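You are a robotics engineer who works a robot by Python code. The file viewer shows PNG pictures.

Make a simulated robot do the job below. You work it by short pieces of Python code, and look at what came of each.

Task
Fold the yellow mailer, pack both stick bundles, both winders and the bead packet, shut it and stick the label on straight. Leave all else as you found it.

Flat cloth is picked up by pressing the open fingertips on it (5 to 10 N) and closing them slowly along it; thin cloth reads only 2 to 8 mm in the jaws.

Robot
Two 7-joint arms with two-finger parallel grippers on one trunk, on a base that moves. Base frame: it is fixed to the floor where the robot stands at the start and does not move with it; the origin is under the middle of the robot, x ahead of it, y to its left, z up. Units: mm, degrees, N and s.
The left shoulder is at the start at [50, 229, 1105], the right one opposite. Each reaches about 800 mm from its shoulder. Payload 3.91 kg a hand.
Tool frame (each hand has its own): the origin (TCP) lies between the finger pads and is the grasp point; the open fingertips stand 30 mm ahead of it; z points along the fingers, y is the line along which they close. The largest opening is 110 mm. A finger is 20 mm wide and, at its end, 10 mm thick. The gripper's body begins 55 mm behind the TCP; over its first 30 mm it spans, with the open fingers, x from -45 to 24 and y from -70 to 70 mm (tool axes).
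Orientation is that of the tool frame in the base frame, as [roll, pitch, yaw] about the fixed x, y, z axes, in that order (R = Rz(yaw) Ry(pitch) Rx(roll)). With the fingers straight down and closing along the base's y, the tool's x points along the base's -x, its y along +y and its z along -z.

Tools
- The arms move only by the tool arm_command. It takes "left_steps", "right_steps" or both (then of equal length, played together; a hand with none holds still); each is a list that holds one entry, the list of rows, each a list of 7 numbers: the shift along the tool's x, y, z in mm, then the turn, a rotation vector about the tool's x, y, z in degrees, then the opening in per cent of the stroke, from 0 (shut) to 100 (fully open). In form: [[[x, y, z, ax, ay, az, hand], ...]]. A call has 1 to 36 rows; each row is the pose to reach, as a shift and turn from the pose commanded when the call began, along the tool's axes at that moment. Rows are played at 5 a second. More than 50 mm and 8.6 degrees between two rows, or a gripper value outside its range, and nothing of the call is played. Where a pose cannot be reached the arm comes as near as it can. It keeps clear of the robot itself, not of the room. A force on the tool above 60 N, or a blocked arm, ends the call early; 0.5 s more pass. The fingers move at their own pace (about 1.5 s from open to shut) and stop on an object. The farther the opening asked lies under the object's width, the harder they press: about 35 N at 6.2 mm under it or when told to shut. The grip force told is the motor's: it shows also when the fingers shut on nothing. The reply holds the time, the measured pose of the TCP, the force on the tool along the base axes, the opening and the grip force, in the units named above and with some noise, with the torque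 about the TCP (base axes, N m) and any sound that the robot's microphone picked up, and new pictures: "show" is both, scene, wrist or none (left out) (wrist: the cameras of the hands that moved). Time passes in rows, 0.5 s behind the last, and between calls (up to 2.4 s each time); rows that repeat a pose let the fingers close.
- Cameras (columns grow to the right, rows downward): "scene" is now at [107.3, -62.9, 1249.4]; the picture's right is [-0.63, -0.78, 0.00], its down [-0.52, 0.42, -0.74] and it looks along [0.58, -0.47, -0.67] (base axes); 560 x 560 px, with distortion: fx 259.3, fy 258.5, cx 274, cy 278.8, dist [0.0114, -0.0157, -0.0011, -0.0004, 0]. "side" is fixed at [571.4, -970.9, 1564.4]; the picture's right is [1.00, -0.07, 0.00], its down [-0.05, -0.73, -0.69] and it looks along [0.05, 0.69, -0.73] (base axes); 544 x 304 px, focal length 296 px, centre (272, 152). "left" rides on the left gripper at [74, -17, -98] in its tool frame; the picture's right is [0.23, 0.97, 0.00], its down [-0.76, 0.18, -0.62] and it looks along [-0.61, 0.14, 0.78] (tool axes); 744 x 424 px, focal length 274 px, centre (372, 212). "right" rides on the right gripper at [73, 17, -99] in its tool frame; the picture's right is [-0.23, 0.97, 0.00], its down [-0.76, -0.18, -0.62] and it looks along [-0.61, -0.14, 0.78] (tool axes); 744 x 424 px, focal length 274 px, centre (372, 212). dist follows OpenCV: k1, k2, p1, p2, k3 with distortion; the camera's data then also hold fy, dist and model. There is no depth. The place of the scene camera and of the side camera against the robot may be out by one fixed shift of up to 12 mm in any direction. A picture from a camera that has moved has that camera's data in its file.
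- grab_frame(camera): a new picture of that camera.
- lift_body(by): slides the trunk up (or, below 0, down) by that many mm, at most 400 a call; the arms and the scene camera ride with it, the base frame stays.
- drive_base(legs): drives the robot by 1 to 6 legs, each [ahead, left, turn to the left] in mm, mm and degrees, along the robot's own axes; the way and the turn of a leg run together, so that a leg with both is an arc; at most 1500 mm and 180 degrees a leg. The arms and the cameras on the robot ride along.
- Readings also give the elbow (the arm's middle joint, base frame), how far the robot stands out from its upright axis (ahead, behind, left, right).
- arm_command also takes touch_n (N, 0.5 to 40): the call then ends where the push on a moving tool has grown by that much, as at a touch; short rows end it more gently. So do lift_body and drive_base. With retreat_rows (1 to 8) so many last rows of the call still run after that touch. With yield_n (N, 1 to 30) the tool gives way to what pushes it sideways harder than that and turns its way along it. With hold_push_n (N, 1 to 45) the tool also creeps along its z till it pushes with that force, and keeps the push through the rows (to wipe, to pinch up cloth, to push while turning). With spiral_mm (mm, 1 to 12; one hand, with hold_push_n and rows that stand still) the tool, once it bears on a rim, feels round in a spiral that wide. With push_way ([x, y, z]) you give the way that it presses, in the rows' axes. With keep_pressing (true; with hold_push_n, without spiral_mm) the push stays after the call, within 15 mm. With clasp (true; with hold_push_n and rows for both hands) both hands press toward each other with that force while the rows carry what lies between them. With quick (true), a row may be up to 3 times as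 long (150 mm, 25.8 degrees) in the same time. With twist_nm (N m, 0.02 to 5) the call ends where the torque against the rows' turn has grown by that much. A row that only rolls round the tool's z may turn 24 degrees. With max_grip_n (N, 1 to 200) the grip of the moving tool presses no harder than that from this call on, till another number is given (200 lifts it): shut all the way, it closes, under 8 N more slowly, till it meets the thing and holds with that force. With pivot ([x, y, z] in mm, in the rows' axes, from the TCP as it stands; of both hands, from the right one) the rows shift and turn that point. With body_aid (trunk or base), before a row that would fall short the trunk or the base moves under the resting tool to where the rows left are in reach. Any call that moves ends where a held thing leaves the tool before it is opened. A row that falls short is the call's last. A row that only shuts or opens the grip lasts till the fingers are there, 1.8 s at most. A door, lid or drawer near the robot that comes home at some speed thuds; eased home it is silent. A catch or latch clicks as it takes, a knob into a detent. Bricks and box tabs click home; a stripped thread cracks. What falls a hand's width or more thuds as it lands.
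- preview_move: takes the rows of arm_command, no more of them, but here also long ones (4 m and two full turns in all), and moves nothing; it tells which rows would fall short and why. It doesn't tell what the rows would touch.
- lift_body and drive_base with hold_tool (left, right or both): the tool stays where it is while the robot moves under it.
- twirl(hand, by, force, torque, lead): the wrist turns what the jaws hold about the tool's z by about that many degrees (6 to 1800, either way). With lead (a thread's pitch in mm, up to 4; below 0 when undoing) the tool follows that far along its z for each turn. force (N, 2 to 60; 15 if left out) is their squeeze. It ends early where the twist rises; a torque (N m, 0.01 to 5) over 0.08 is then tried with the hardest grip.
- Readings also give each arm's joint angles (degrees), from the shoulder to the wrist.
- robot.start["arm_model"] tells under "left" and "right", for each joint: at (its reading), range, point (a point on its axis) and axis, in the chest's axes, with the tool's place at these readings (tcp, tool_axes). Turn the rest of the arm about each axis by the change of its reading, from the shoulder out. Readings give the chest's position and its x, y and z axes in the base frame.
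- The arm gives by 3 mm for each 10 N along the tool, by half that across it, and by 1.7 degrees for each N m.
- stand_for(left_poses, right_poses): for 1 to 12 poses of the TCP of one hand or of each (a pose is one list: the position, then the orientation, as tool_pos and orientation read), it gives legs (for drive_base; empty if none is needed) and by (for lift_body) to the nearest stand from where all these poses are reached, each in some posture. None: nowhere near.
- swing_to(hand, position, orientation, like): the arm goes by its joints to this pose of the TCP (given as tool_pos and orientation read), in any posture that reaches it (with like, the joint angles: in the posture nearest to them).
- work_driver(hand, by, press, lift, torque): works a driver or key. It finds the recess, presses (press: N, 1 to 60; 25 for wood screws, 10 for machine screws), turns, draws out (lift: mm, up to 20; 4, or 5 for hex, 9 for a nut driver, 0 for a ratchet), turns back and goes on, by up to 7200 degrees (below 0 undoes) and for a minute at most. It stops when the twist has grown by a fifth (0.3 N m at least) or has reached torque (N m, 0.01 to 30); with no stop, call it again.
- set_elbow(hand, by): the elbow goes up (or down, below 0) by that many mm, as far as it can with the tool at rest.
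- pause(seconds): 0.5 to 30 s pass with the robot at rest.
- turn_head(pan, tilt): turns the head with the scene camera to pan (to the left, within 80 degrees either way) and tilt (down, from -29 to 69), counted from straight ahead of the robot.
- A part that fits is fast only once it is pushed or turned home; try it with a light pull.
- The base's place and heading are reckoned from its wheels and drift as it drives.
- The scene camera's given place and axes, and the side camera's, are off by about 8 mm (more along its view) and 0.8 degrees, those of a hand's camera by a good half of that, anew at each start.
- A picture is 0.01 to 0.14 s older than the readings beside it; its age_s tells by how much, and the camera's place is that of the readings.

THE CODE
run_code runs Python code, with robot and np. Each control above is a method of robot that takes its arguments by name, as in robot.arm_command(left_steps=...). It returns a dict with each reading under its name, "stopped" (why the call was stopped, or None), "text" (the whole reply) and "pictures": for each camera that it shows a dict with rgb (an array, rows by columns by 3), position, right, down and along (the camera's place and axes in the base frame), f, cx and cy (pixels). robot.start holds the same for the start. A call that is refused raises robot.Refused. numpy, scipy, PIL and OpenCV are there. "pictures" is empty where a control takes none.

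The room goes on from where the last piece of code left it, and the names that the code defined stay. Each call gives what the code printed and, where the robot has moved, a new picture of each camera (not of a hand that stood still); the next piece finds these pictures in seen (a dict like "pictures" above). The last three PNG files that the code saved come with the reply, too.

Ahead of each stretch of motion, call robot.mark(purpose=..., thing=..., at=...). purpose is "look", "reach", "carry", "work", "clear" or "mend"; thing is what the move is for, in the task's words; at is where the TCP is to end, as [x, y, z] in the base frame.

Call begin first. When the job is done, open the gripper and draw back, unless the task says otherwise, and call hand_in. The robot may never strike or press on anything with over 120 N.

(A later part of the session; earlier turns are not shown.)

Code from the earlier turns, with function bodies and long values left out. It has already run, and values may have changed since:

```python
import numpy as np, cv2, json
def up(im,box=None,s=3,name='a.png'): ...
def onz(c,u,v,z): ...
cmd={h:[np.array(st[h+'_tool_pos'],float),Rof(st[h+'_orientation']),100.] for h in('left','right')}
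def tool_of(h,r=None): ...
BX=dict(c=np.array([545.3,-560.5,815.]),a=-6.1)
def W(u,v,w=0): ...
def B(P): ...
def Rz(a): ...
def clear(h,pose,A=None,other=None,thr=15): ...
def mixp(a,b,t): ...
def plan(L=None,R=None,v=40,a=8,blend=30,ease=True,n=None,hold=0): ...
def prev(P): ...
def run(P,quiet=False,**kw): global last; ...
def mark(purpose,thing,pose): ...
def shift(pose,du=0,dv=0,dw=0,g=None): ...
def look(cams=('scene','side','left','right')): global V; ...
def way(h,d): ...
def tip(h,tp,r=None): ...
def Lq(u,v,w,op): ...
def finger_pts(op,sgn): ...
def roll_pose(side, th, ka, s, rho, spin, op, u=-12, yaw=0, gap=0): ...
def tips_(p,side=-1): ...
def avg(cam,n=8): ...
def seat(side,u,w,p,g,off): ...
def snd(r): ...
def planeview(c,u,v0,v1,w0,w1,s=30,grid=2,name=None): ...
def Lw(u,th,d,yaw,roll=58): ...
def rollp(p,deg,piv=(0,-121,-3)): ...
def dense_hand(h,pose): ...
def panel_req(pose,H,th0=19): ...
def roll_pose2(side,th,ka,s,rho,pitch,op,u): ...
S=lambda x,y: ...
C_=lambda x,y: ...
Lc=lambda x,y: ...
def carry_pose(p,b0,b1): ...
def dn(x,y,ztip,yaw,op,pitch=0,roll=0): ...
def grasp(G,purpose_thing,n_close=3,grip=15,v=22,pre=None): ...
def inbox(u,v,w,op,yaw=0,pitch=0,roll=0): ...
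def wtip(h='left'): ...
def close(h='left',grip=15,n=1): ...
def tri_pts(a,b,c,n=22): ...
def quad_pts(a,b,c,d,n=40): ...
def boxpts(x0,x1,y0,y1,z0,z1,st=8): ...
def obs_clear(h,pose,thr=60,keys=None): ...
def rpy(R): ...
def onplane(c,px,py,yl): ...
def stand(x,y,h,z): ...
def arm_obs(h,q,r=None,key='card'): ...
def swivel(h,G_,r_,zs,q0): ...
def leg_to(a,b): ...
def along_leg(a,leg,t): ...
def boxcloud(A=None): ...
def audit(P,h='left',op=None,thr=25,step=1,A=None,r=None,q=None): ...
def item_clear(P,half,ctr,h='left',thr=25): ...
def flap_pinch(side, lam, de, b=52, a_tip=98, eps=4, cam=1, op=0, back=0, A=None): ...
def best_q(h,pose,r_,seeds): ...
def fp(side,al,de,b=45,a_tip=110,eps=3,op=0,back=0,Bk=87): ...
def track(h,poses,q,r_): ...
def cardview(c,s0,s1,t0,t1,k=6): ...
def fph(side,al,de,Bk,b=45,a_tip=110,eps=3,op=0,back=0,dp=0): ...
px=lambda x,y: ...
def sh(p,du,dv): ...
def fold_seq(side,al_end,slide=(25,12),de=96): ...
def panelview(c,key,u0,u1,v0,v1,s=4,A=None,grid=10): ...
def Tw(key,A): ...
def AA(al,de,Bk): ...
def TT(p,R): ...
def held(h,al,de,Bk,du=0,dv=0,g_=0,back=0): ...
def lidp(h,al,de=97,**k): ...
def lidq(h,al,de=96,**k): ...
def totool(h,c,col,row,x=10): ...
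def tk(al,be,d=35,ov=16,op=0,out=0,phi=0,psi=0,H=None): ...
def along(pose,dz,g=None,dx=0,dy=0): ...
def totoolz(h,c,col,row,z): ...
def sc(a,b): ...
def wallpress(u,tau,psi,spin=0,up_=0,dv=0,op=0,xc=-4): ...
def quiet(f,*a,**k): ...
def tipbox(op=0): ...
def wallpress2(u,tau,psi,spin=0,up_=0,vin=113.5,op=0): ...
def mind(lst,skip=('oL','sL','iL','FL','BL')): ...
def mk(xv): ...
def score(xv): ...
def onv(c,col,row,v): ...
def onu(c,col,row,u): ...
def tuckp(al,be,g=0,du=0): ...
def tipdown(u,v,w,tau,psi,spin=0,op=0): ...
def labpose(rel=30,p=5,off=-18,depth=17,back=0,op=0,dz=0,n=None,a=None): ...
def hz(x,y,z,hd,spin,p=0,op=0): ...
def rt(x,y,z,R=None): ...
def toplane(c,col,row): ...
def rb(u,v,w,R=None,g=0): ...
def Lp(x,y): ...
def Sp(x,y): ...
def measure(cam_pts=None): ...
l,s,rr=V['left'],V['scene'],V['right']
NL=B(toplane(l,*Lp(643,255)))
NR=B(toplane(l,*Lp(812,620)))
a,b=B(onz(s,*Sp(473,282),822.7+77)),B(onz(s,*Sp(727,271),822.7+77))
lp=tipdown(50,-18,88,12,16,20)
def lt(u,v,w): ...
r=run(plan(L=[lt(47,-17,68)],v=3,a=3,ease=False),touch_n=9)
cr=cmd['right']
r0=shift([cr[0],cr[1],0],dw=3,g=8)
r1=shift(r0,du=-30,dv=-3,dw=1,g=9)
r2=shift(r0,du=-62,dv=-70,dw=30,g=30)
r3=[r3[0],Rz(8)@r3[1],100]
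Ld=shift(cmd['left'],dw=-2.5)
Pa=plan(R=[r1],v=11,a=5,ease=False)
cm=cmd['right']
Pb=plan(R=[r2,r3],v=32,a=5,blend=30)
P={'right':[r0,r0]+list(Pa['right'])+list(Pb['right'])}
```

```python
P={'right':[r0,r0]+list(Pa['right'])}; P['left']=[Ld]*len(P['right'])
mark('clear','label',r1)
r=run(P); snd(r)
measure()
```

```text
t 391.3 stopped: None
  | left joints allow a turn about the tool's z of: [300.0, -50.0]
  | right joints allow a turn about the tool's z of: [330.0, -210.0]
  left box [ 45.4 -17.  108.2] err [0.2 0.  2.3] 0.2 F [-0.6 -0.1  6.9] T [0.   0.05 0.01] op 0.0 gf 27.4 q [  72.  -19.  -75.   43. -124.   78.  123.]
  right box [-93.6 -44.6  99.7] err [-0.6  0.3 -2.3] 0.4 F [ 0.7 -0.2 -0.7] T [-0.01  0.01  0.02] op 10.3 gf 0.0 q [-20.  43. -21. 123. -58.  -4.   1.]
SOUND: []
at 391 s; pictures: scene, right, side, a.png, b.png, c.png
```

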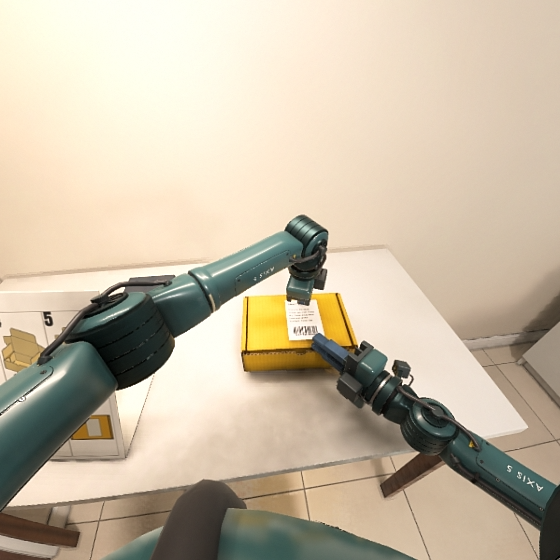

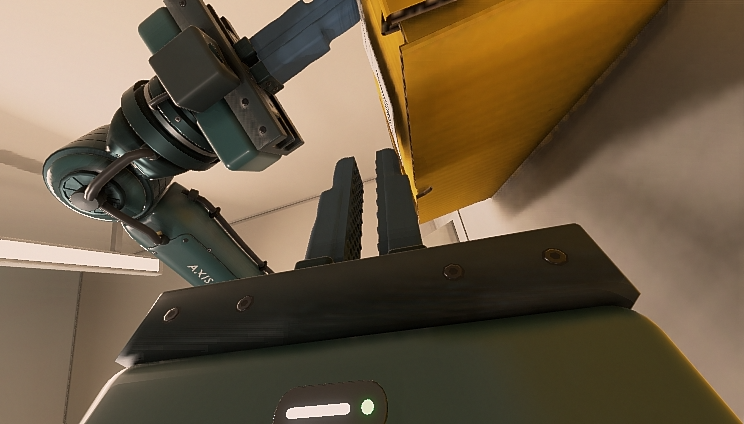

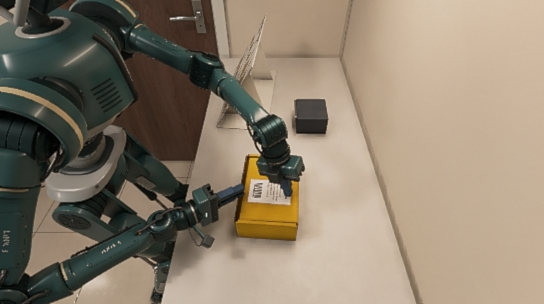

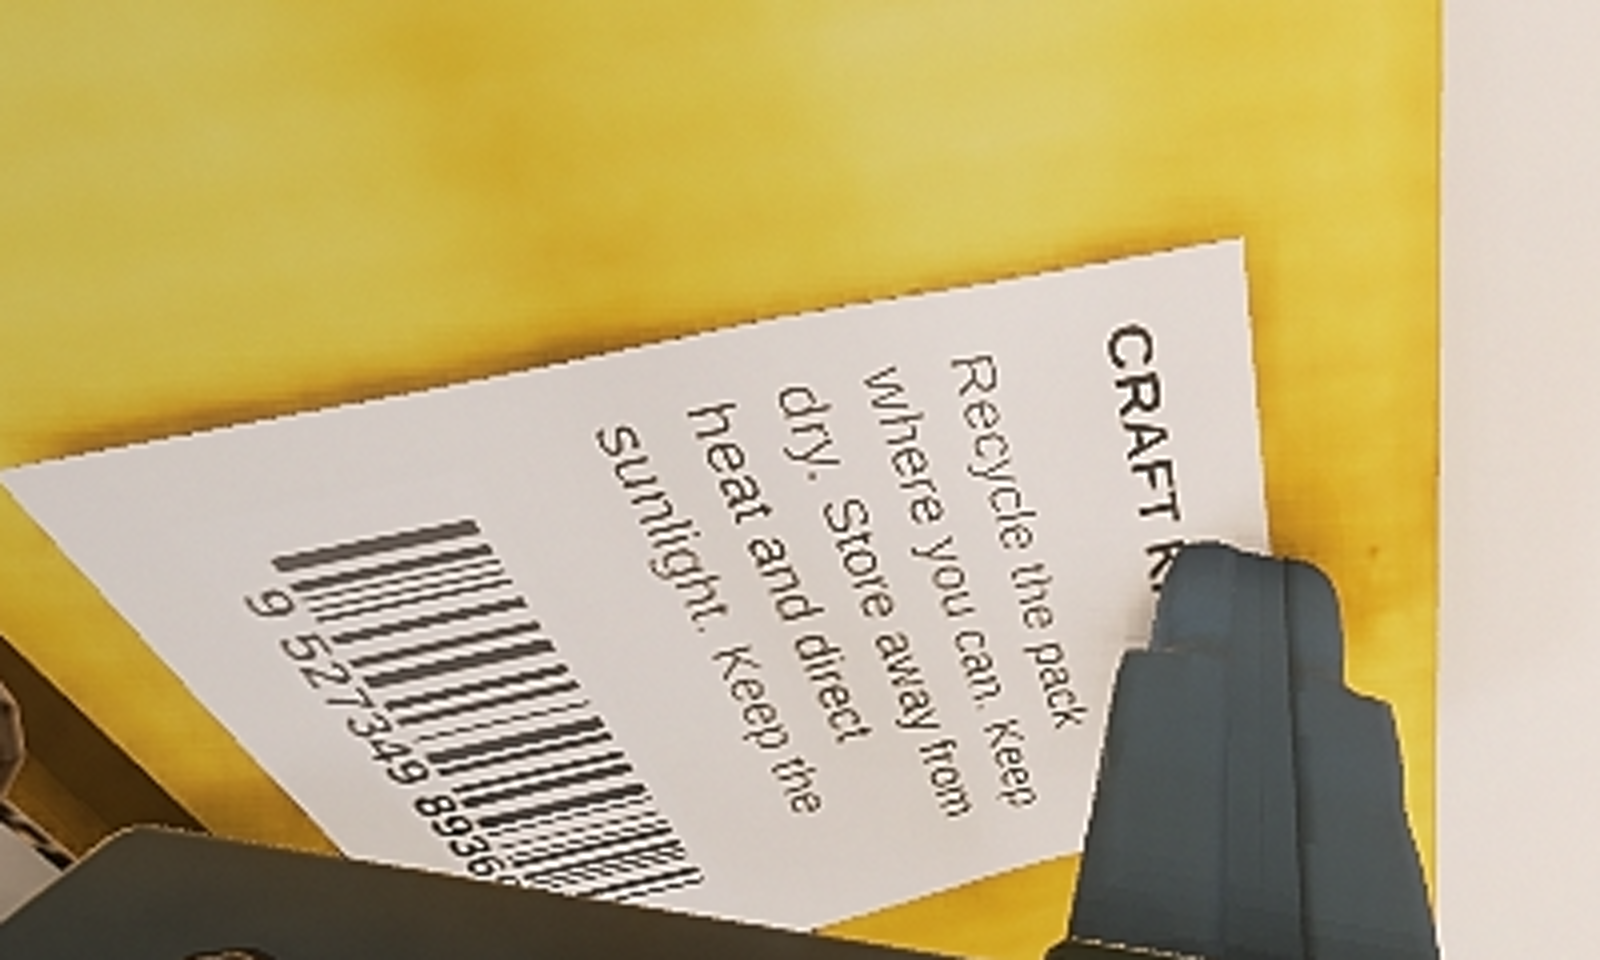

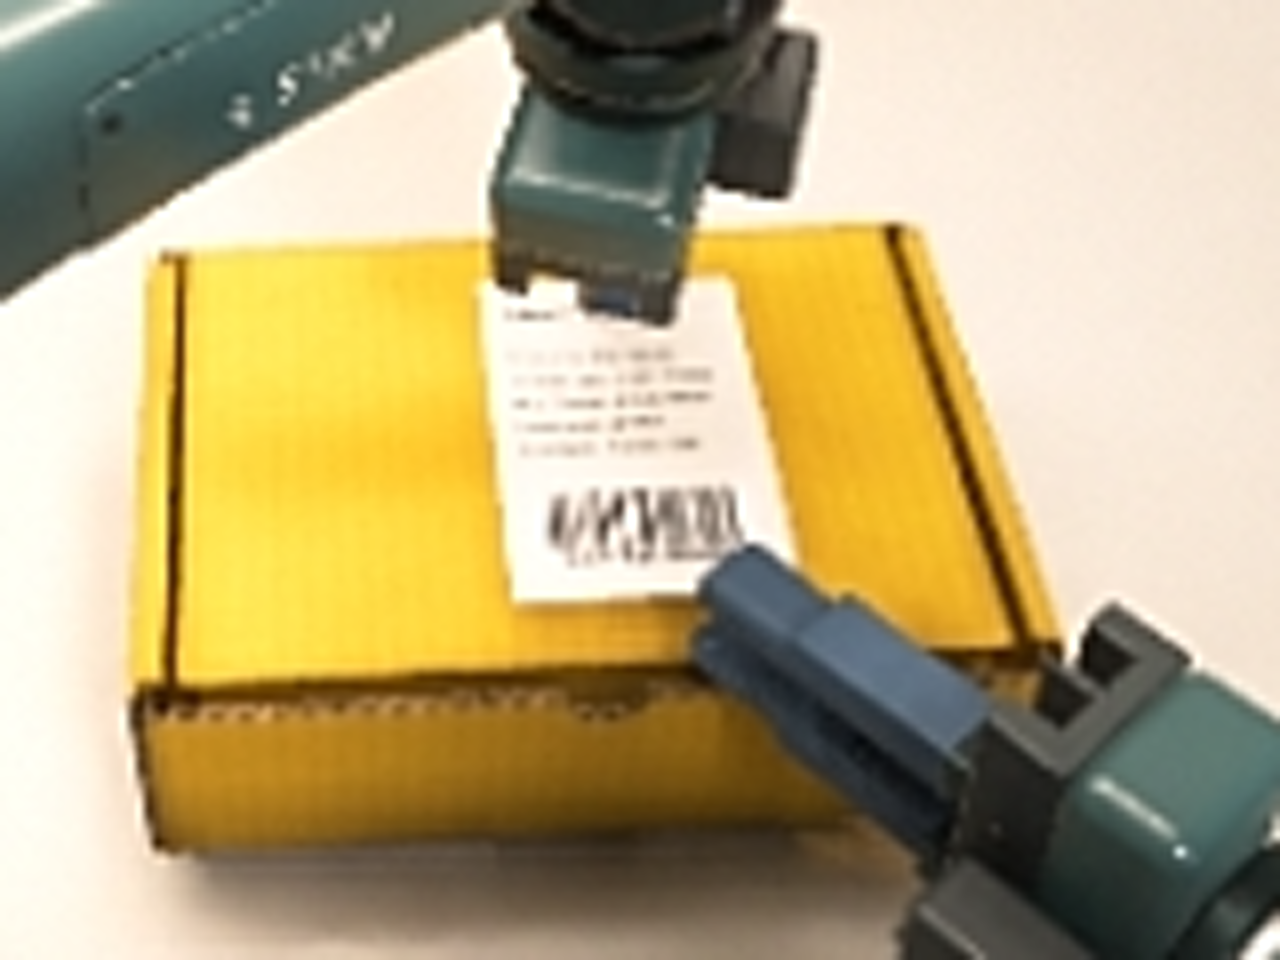

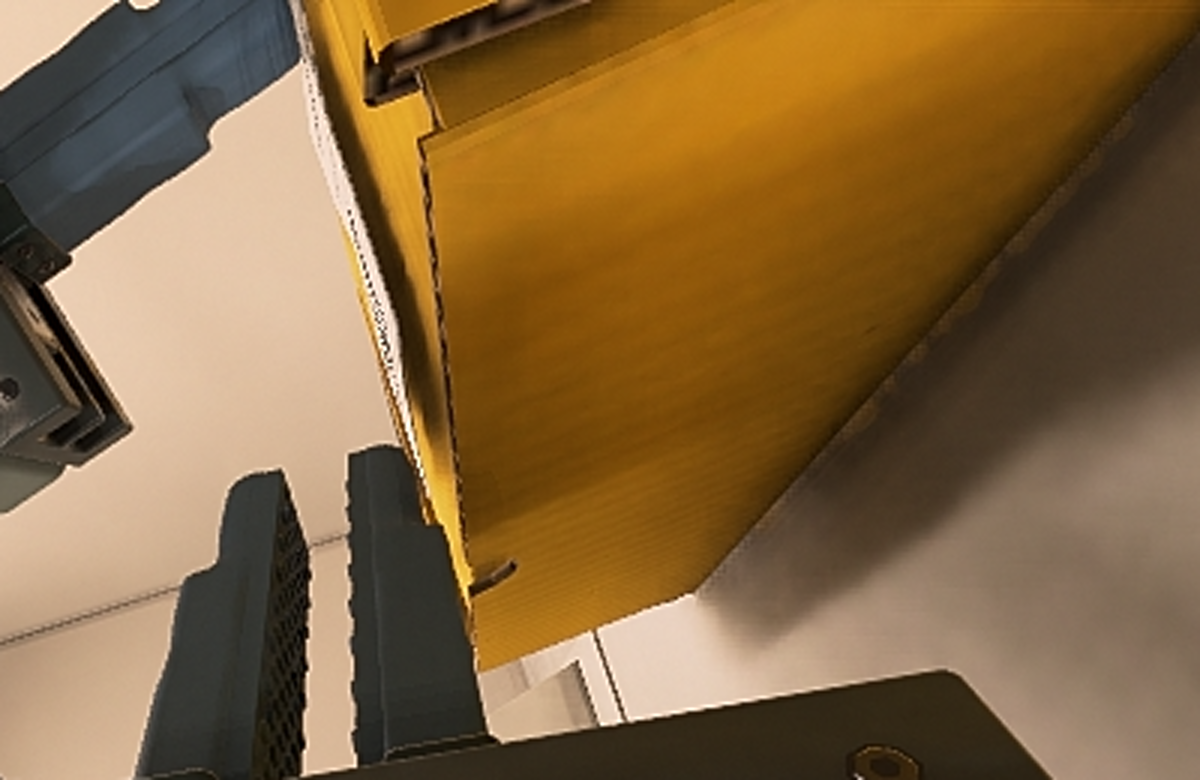

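```python
mark('clear','label',r3)
r=run(plan(R=[r2,r3],v=35,a=5,blend=30))
wy=way('left',np.array([0,0,-1.])); print(wy, cmd['left'][1].T@[0,0,-1])
w0=B(cmd['left'][0]+cmd['left'][1]@[0,-8,30]); print(w0)
e=shift(cmd['left'],du=-88,dw=-2.5)
P=plan(L=[e],v=8,a=3,ease=True,hold=1)
audit(P,'left',thr=15,step=4)
mark('work','rub the label down',e)
r=run(P,hold_push_n=10,push_way=[float(x) for x in cmd['left'][1].T@[0,0,-1]]); snd(r)
print(tip('left',[0,-8,30]))
look(['scene','right','left','side'])
up(V['left']['rgb'],box=(220,0,744,260),s=3,name='a.png')
up(V['scene']['rgb'],box=(225,265,385,385),s=8,name='b.png')
up(V['side']['rgb'],box=(215,130,325,250),s=8,name='c.png')
```

```text
t 394.2 stopped: None
  | right joints allow a turn about the tool's z of: [190.0, -200.0]
  left box [ 45.5 -17.  108.2] err [0.3 0.  2.3] 0.2 F [-1.2  0.5  5.2] T [0.   0.05 0.  ] op 0.0 gf 27.4 
  right box [-125.9 -233.5  184.2] err [-0.9 -1.7 -1.8] 0.3 F [ 0.3 -0.4  0.8] T [0.02 0.01 0.04] op 109.2 gf 0.1 q [-49.  44.  36. 121. -40.  41.   5.]
[-0.003490651415223769, -0.2503784786537741, 0.9681417420913729] [-0.   -0.25  0.97]
[ 45.06 -16.83  74.85]
0 [ 647 -495  899] [  72  -18  -76   44 -125   79  124]  elb 1116.0 [148, 148] 215 [] ['f-1/lid -0', 'f+1/lid 2']
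4 [ 617 -491  899] [  69  -13  -77   57 -126   83  131]  elb 1103.0 [129, 129] 210 [] ['f-1/lid -1', 'f+1/lid 1']
8 [ 586 -486  898] [  68  -10  -78   67 -127   86  137]  elb 1092.0 [118, 118] 208 [] ['f-1/lid -2', 'f+1/lid 0']
12 [ 563 -482  897] [  66   -8  -79   74 -128   88  142]  elb 1085.0 [112, 112] 208 [] ['f-1/lid -2', 'f+1/lid -0']
13 [ 563 -482  897] [  66   -8  -79   74 -128   88  142]  elb 1085.0 [112, 112] 208 [] ['f-1/lid -2', 'f+1/lid -0']
t 397.3 stopped: None
  | left joints allow a turn about the tool's z of: [320.0, -50.0]
  left box [-40.8 -15.8 107.7] err [0. 0. 0.] 0.0 F [3.4 0.6 8.8] T [ 0.05 -0.08 -0.06] op 0.0 gf 27.7 q [  67.   -8.  -79.   74. -128.   88.  142.]
  right box [-126.6 -232.2  184.5] err [-1.6 -0.4 -1.5] 0.3 F [0.8 0.  0.5] T [-0.03  0.03  0.02] op 109.2 gf 0.1 
SOUND: []
[-40.7 -15.6  76.7]
at 397 s; pictures: scene, right, left, side, a.png, b.png, c.png
```

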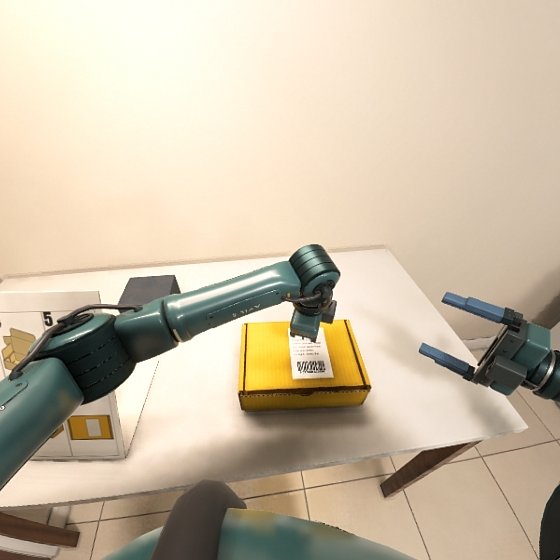

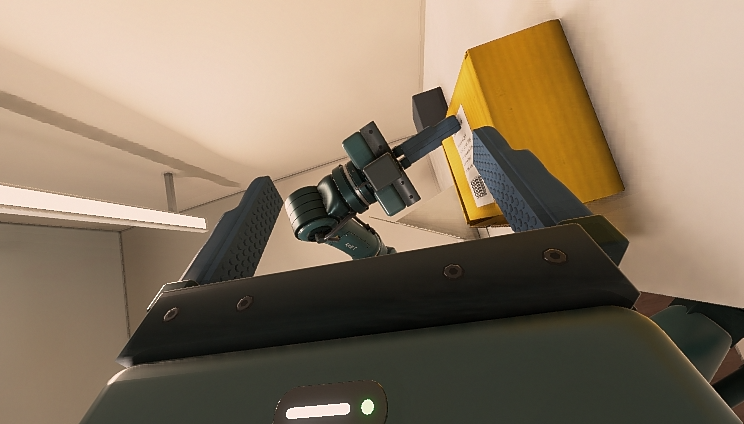

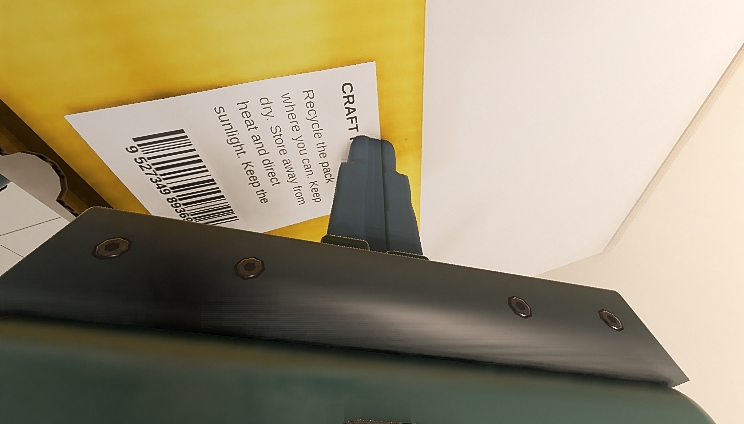

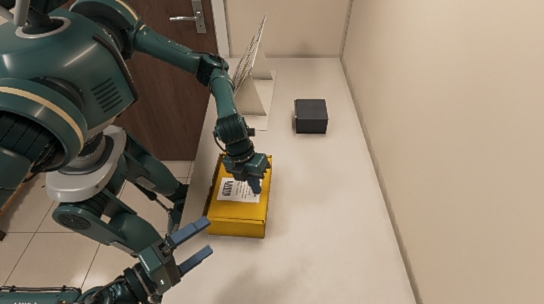

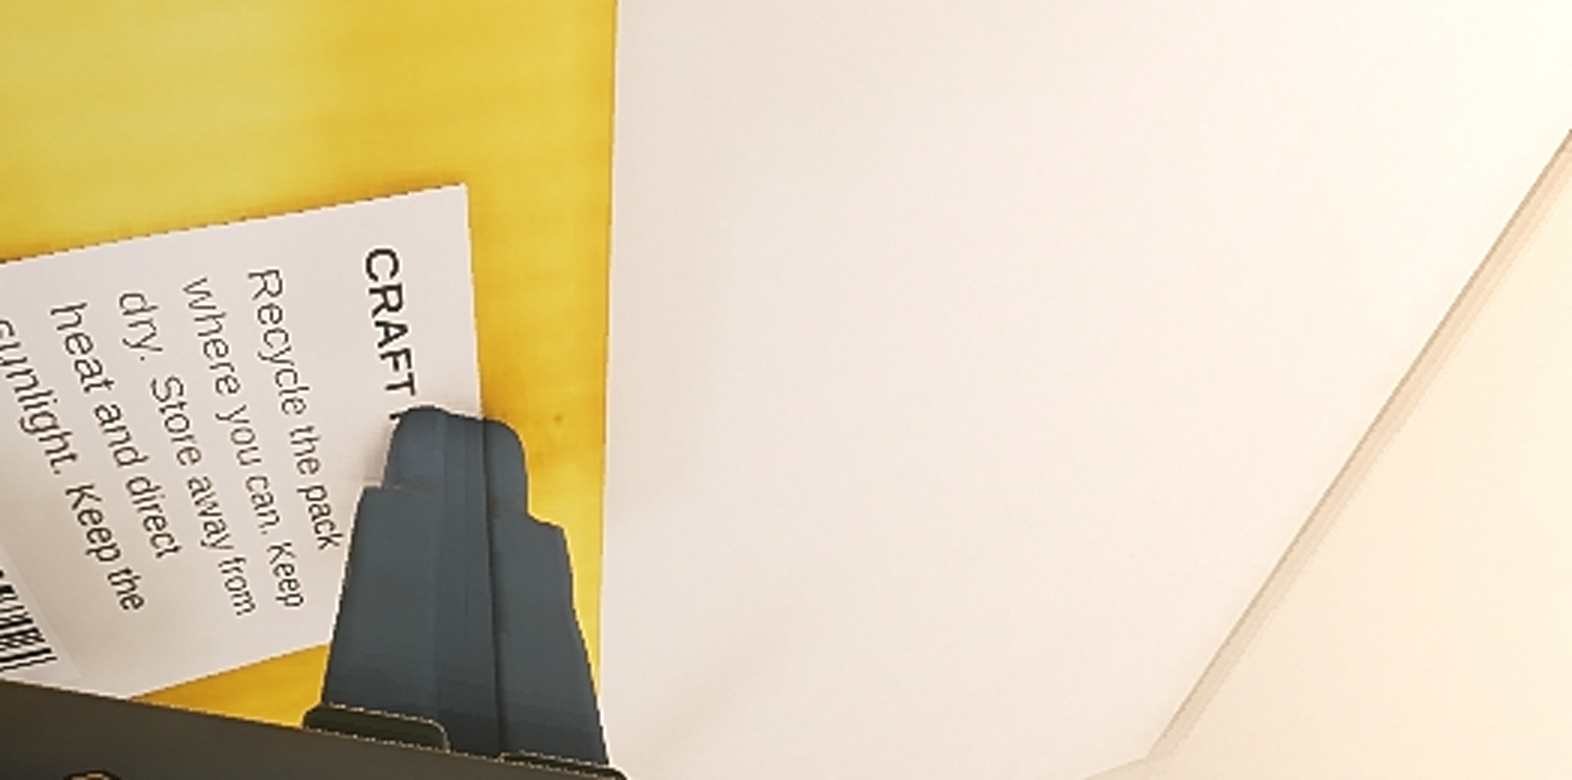

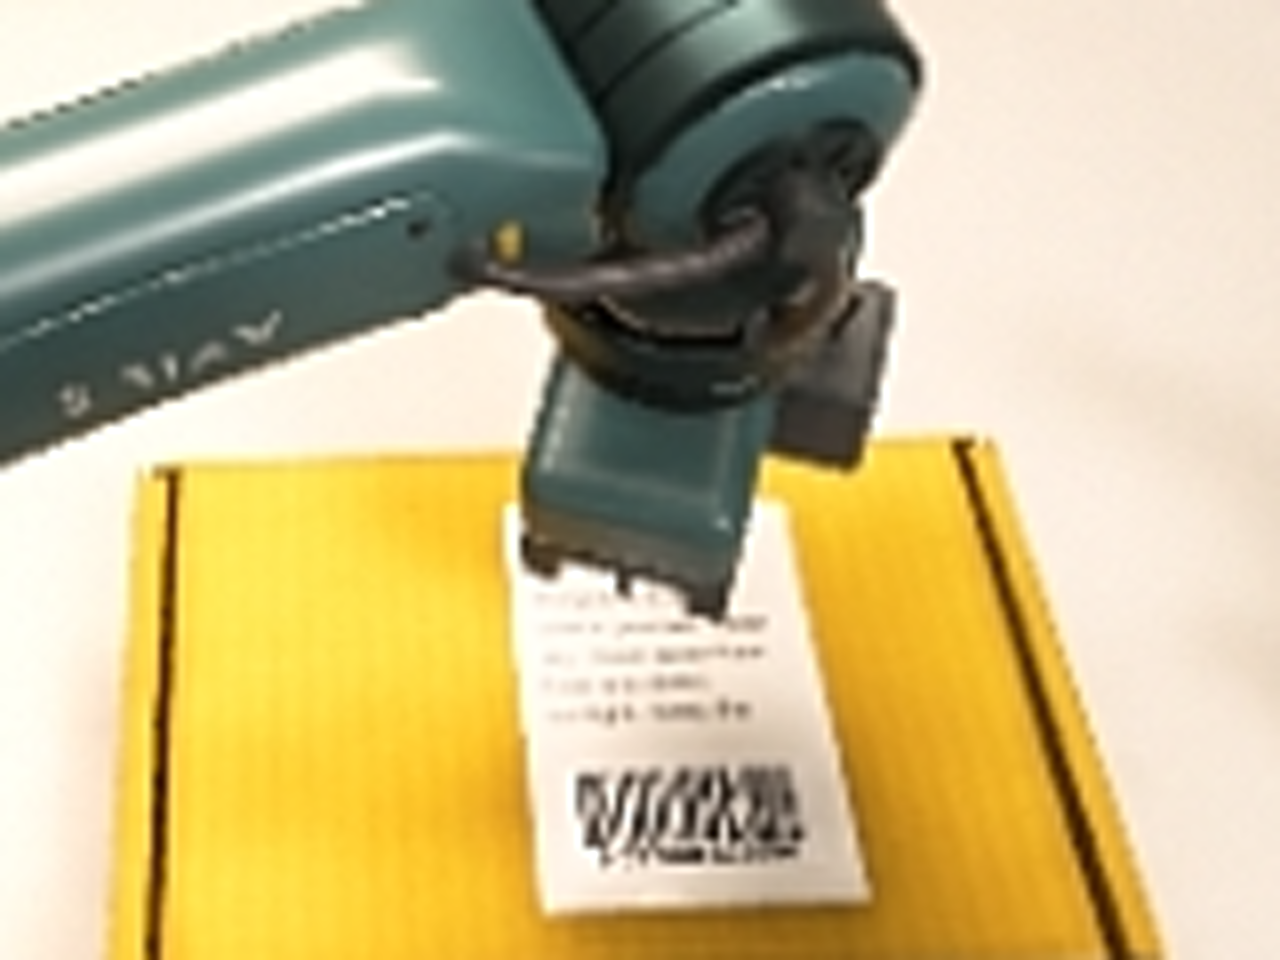

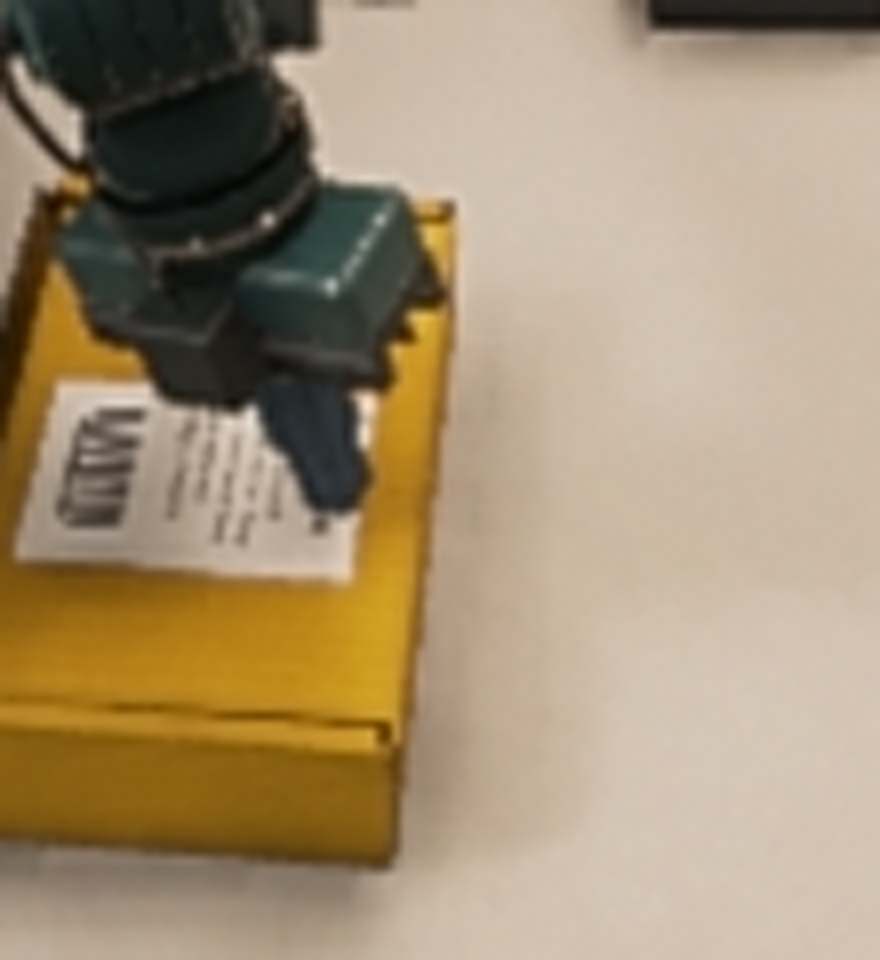

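```python
BX['c']=W(-84.6,1.2,0)
l=V['left']
for pt in [(374,61.5),(64,116),(60+830/4+3,312/4+2)]: print(B(onz(l,*pt,822.7+76.5)))
print(tip('left',[0,-8,30]))
rows=[]
def seg(a,b,n): return [mixp(a,b,(i+1)/n) for i in range(n)]
cur=cmd['left']; uprev=44
for u,ws in [(16,75.7),(-10,74.7),(-40,73.5)]:
    upw=lt(uprev-2,-17,82); top=lt((uprev+u)/2,-17,85); ab=lt(u,-17,81); dnw=lt(u,-17,ws-4.2)
    rows+=[upw,top,ab]+seg(ab,dnw,2)+[dnw,dnw]; uprev=u
P={'left':[list(x) for x in rows]}
audit(P,'left',thr=12,step=3); print(prev(P))
mark('work','press the label on',rows[-1])
r=run(P); snd(r)
print(tip('left',[0,-8,30]))
look(['scene','right','left','side'])
up(V['left']['rgb'],box=(150,0,744,260),s=2.5,name='a.png') if False else up(V['left']['rgb'],box=(200,0,700,260),s=3,name='a.png')
up(V['scene']['rgb'],box=(225,300,385,420),s=8,name='b.png')
up(V['side']['rgb'],box=(190,130,300,250),s=8,name='c.png')
```

```text
[59.44 19.25 76.5 ]
[-53.86  20.15  76.5 ]
[18.06 19.47 76.5 ]
[ 43.9 -16.8  76.7]
0 [ 564 -482  907] [  67   -8  -78   75 -128   88  142]  elb 1089.0 [112, 112] 206 [] []
3 [ 538 -478  901] [  66   -7  -80   81 -129   90  146]  elb 1080.0 [108, 108] 199 [] ['f-1/lid 1', 'f+1/lid 3']
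6 [ 538 -478  896] [  65   -7  -80   81 -129   90  146]  elb 1077.0 [107, 107] 195 [] ['f-1/lid -3', 'f+1/lid -1']
9 [ 512 -474  906] [  65   -6  -80   87 -129   93  151]  elb 1075.0 [106, 106] 199 [] []
12 [ 512 -474  895] [  64   -6  -81   87 -130   92  150]  elb 1071.0 [105, 105] 192 [] ['f-1/lid -4', 'f+1/lid -2']
15 [ 497 -472  910] [  64   -5  -81   91 -129   95  153]  elb 1073.0 [105, 105] 201 [] []
18 [ 483 -470  894] [  63   -5  -82   93 -131   94  155]  elb 1063.0 [104, 104] 190 [] ['f-1/lid -4', 'f+1/lid -3']
20 [ 483 -470  894] [  63   -5  -82   93 -131   94  155]  elb 1063.0 [104, 104] 190 [] ['f-1/lid -4', 'f+1/lid -3']
21 rows: every row is in reach
every row is in reach
t 401.6 stopped: None
  | left_mean force: [0.99, 4.21, 18.35]
  | right_mean force: [-0.31, 0.24, -0.24]
  | left joints allow a turn about the tool's z of: [340.0, -40.0]
  left box [-40.7 -17.  104.5] err [-0.9  0.2  4.1] 0.1 F [ 0.6  5.3 18.9] T [ 0.14  0.02 -0.03] op 0.0 gf 27.5 q [  63.   -5.  -82.   93. -131.   94.  155.]
  right box [ -42.4 -233.   184.6] err [-2.1  0.1 -1.4] 0.3 F [ 0.  -0.7  0.3] T [-0.01  0.01  0.  ] op 109.2 gf 0.1 
SOUND: []
[-40.7 -17.   73.5]
at 402 s; pictures: scene, left, side, a.png, b.png, c.png
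```

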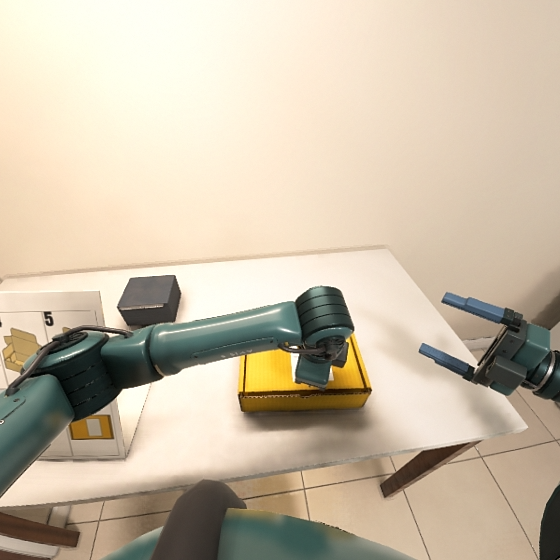

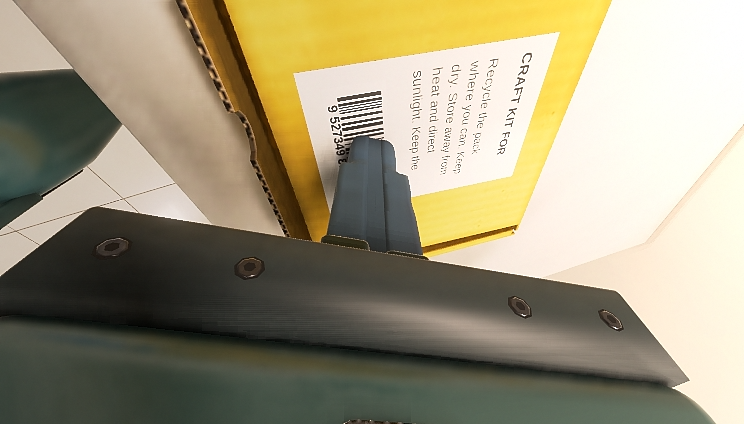

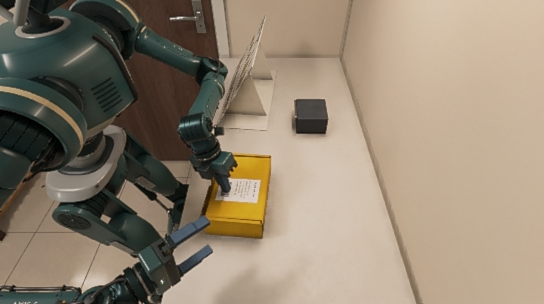

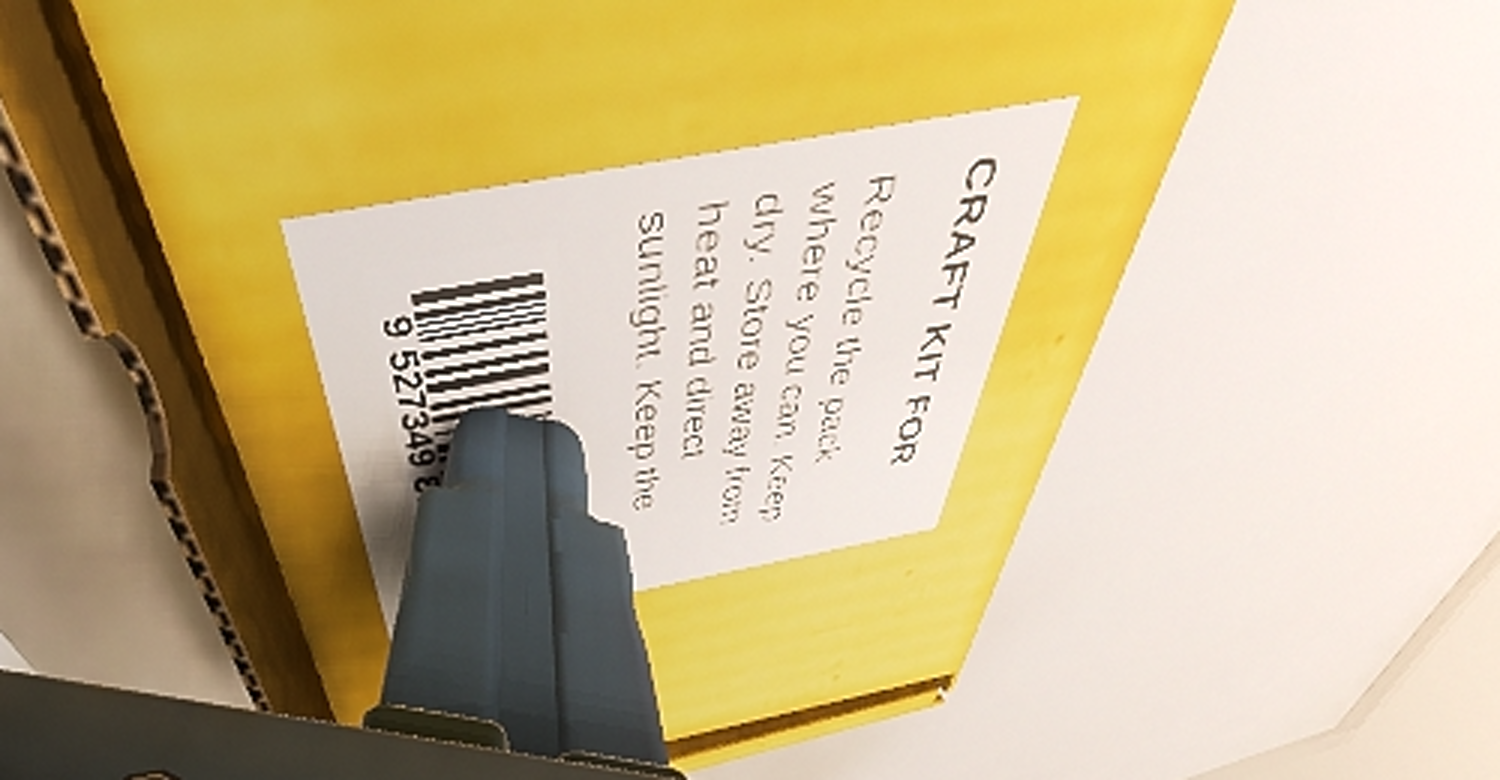

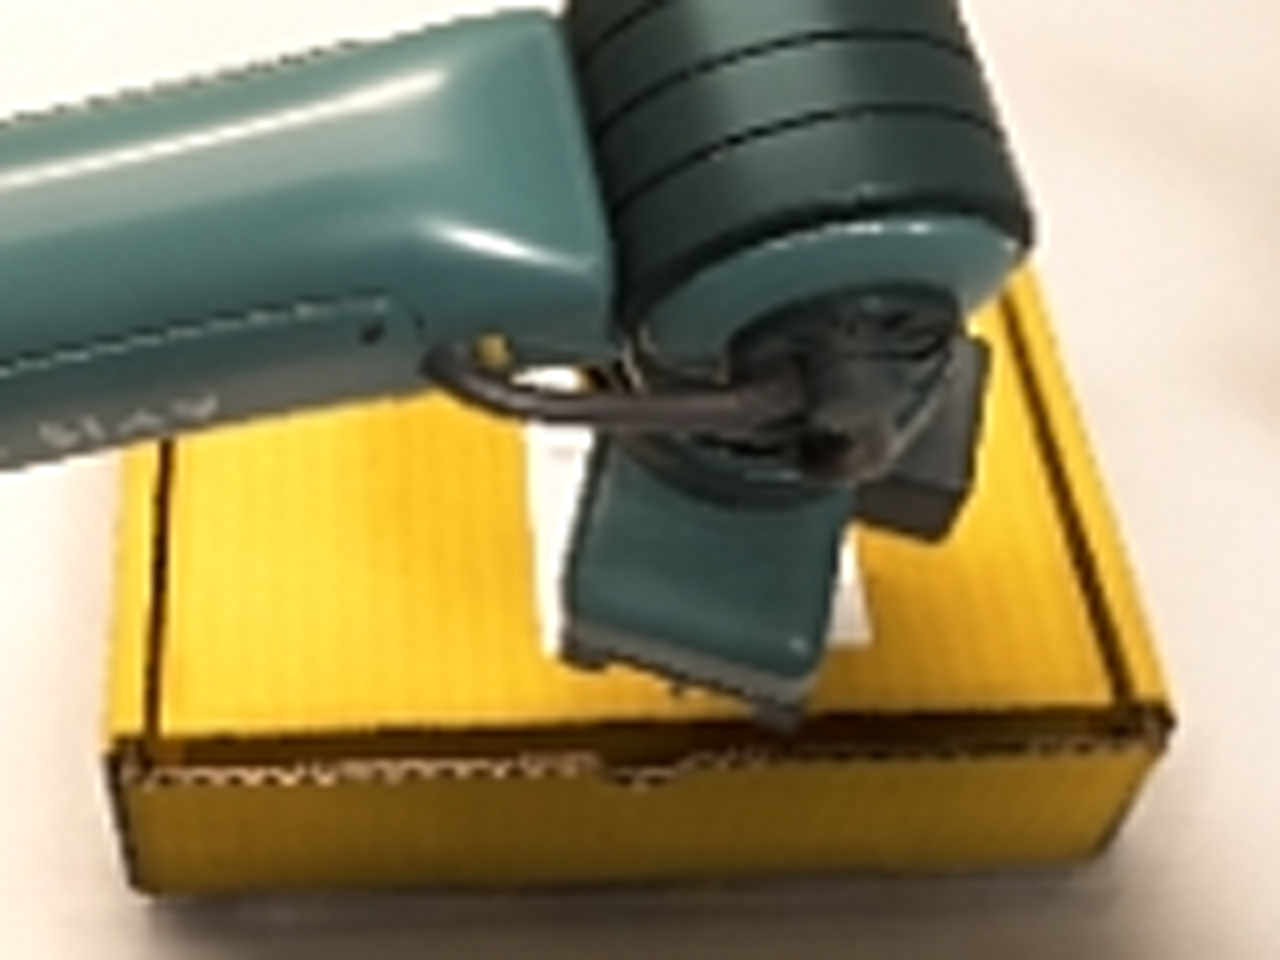

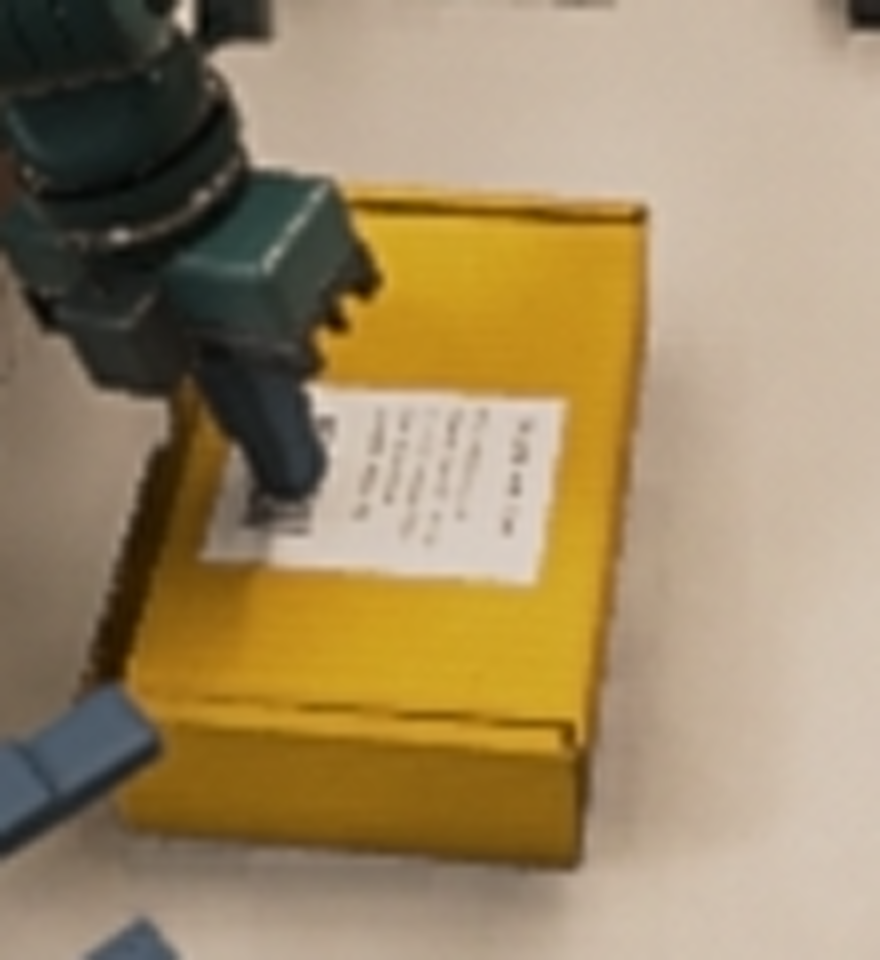

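```python
e1=shift(cmd['left'],dw=28)
e2=tipdown(-25,45,235,12,16,20,op=0); e2=[e2[0],e2[1],100]
P=plan(L=[e1,e2],v=35,a=6,blend=16,hold=2)
audit(P,'left',thr=15,step=2); print(prev(P))
mark('clear','yellow mailer',e2)
r=run(P); snd(r)
look(['scene','right','left','side'])
up(V['left']['rgb'],box=(150,0,650,260),s=3,name='a.png')
up(V['scene']['rgb'],box=(225,300,385,420),s=8,name='b.png')
up(V['side']['rgb'],box=(190,130,300,250),s=8,name='c.png')
```

```text
0 [ 483 -470  907] [  63   -5  -81   93 -130   95  155]  elb 1069.0 [106, 106] 199 [] []
2 [ 486 -457  950] [  66   -3  -77   98 -127   99  155]  elb 1084.0 [106, 106] 229 [] []
4 [ 490 -440  987] [  69    0  -72  103 -123  102  155]  elb 1097.0 [108, 108] 256 [] []
6 [ 495 -423 1024] [  71    3  -67  106 -120  104  155]  elb 1110.0 [111, 111] 283 [] []
8 [ 499 -409 1056] [  73    5  -63  108 -116  106  155]  elb 1121.0 [116, 116] 306 [] []
10 [ 499 -407 1061] [  73    5  -62  108 -116  107  155]  elb 1123.0 [116, 116] 310 [] []
11 [ 499 -407 1061] [  73    5  -62  108 -116  107  155]  elb 1123.0 [116, 116] 310 [] []
12 rows: every row is in reach
every row is in reach
t 404.3 stopped: None
  | left_mean force: [0.28, -0.03, -0.42]
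  | right_mean force: [-0.19, 0.03, 0.57]
  | left joints allow a turn about the tool's z of: [330.0, -20.0]
  left box [-34.1  52.  262. ] err [-0.8  1.  -4.7] 0.7 F [ 0.6 -0.5  0.7] T [ 0.01  0.02 -0.02] op 109.8 gf 0.0 q [  75.    6.  -65.  109. -113.  104.  157.]
  right box [ -41.6 -233.6  184.2] err [-1.3 -0.5 -1.8] 0.2 F [ 0.  -0.2  0.1] T [-0.04 -0.01  0.  ] op 109.2 gf 0.1 
SOUND: []
at 404 s; pictures: scene, left, side, a.png, b.png, c.png
```

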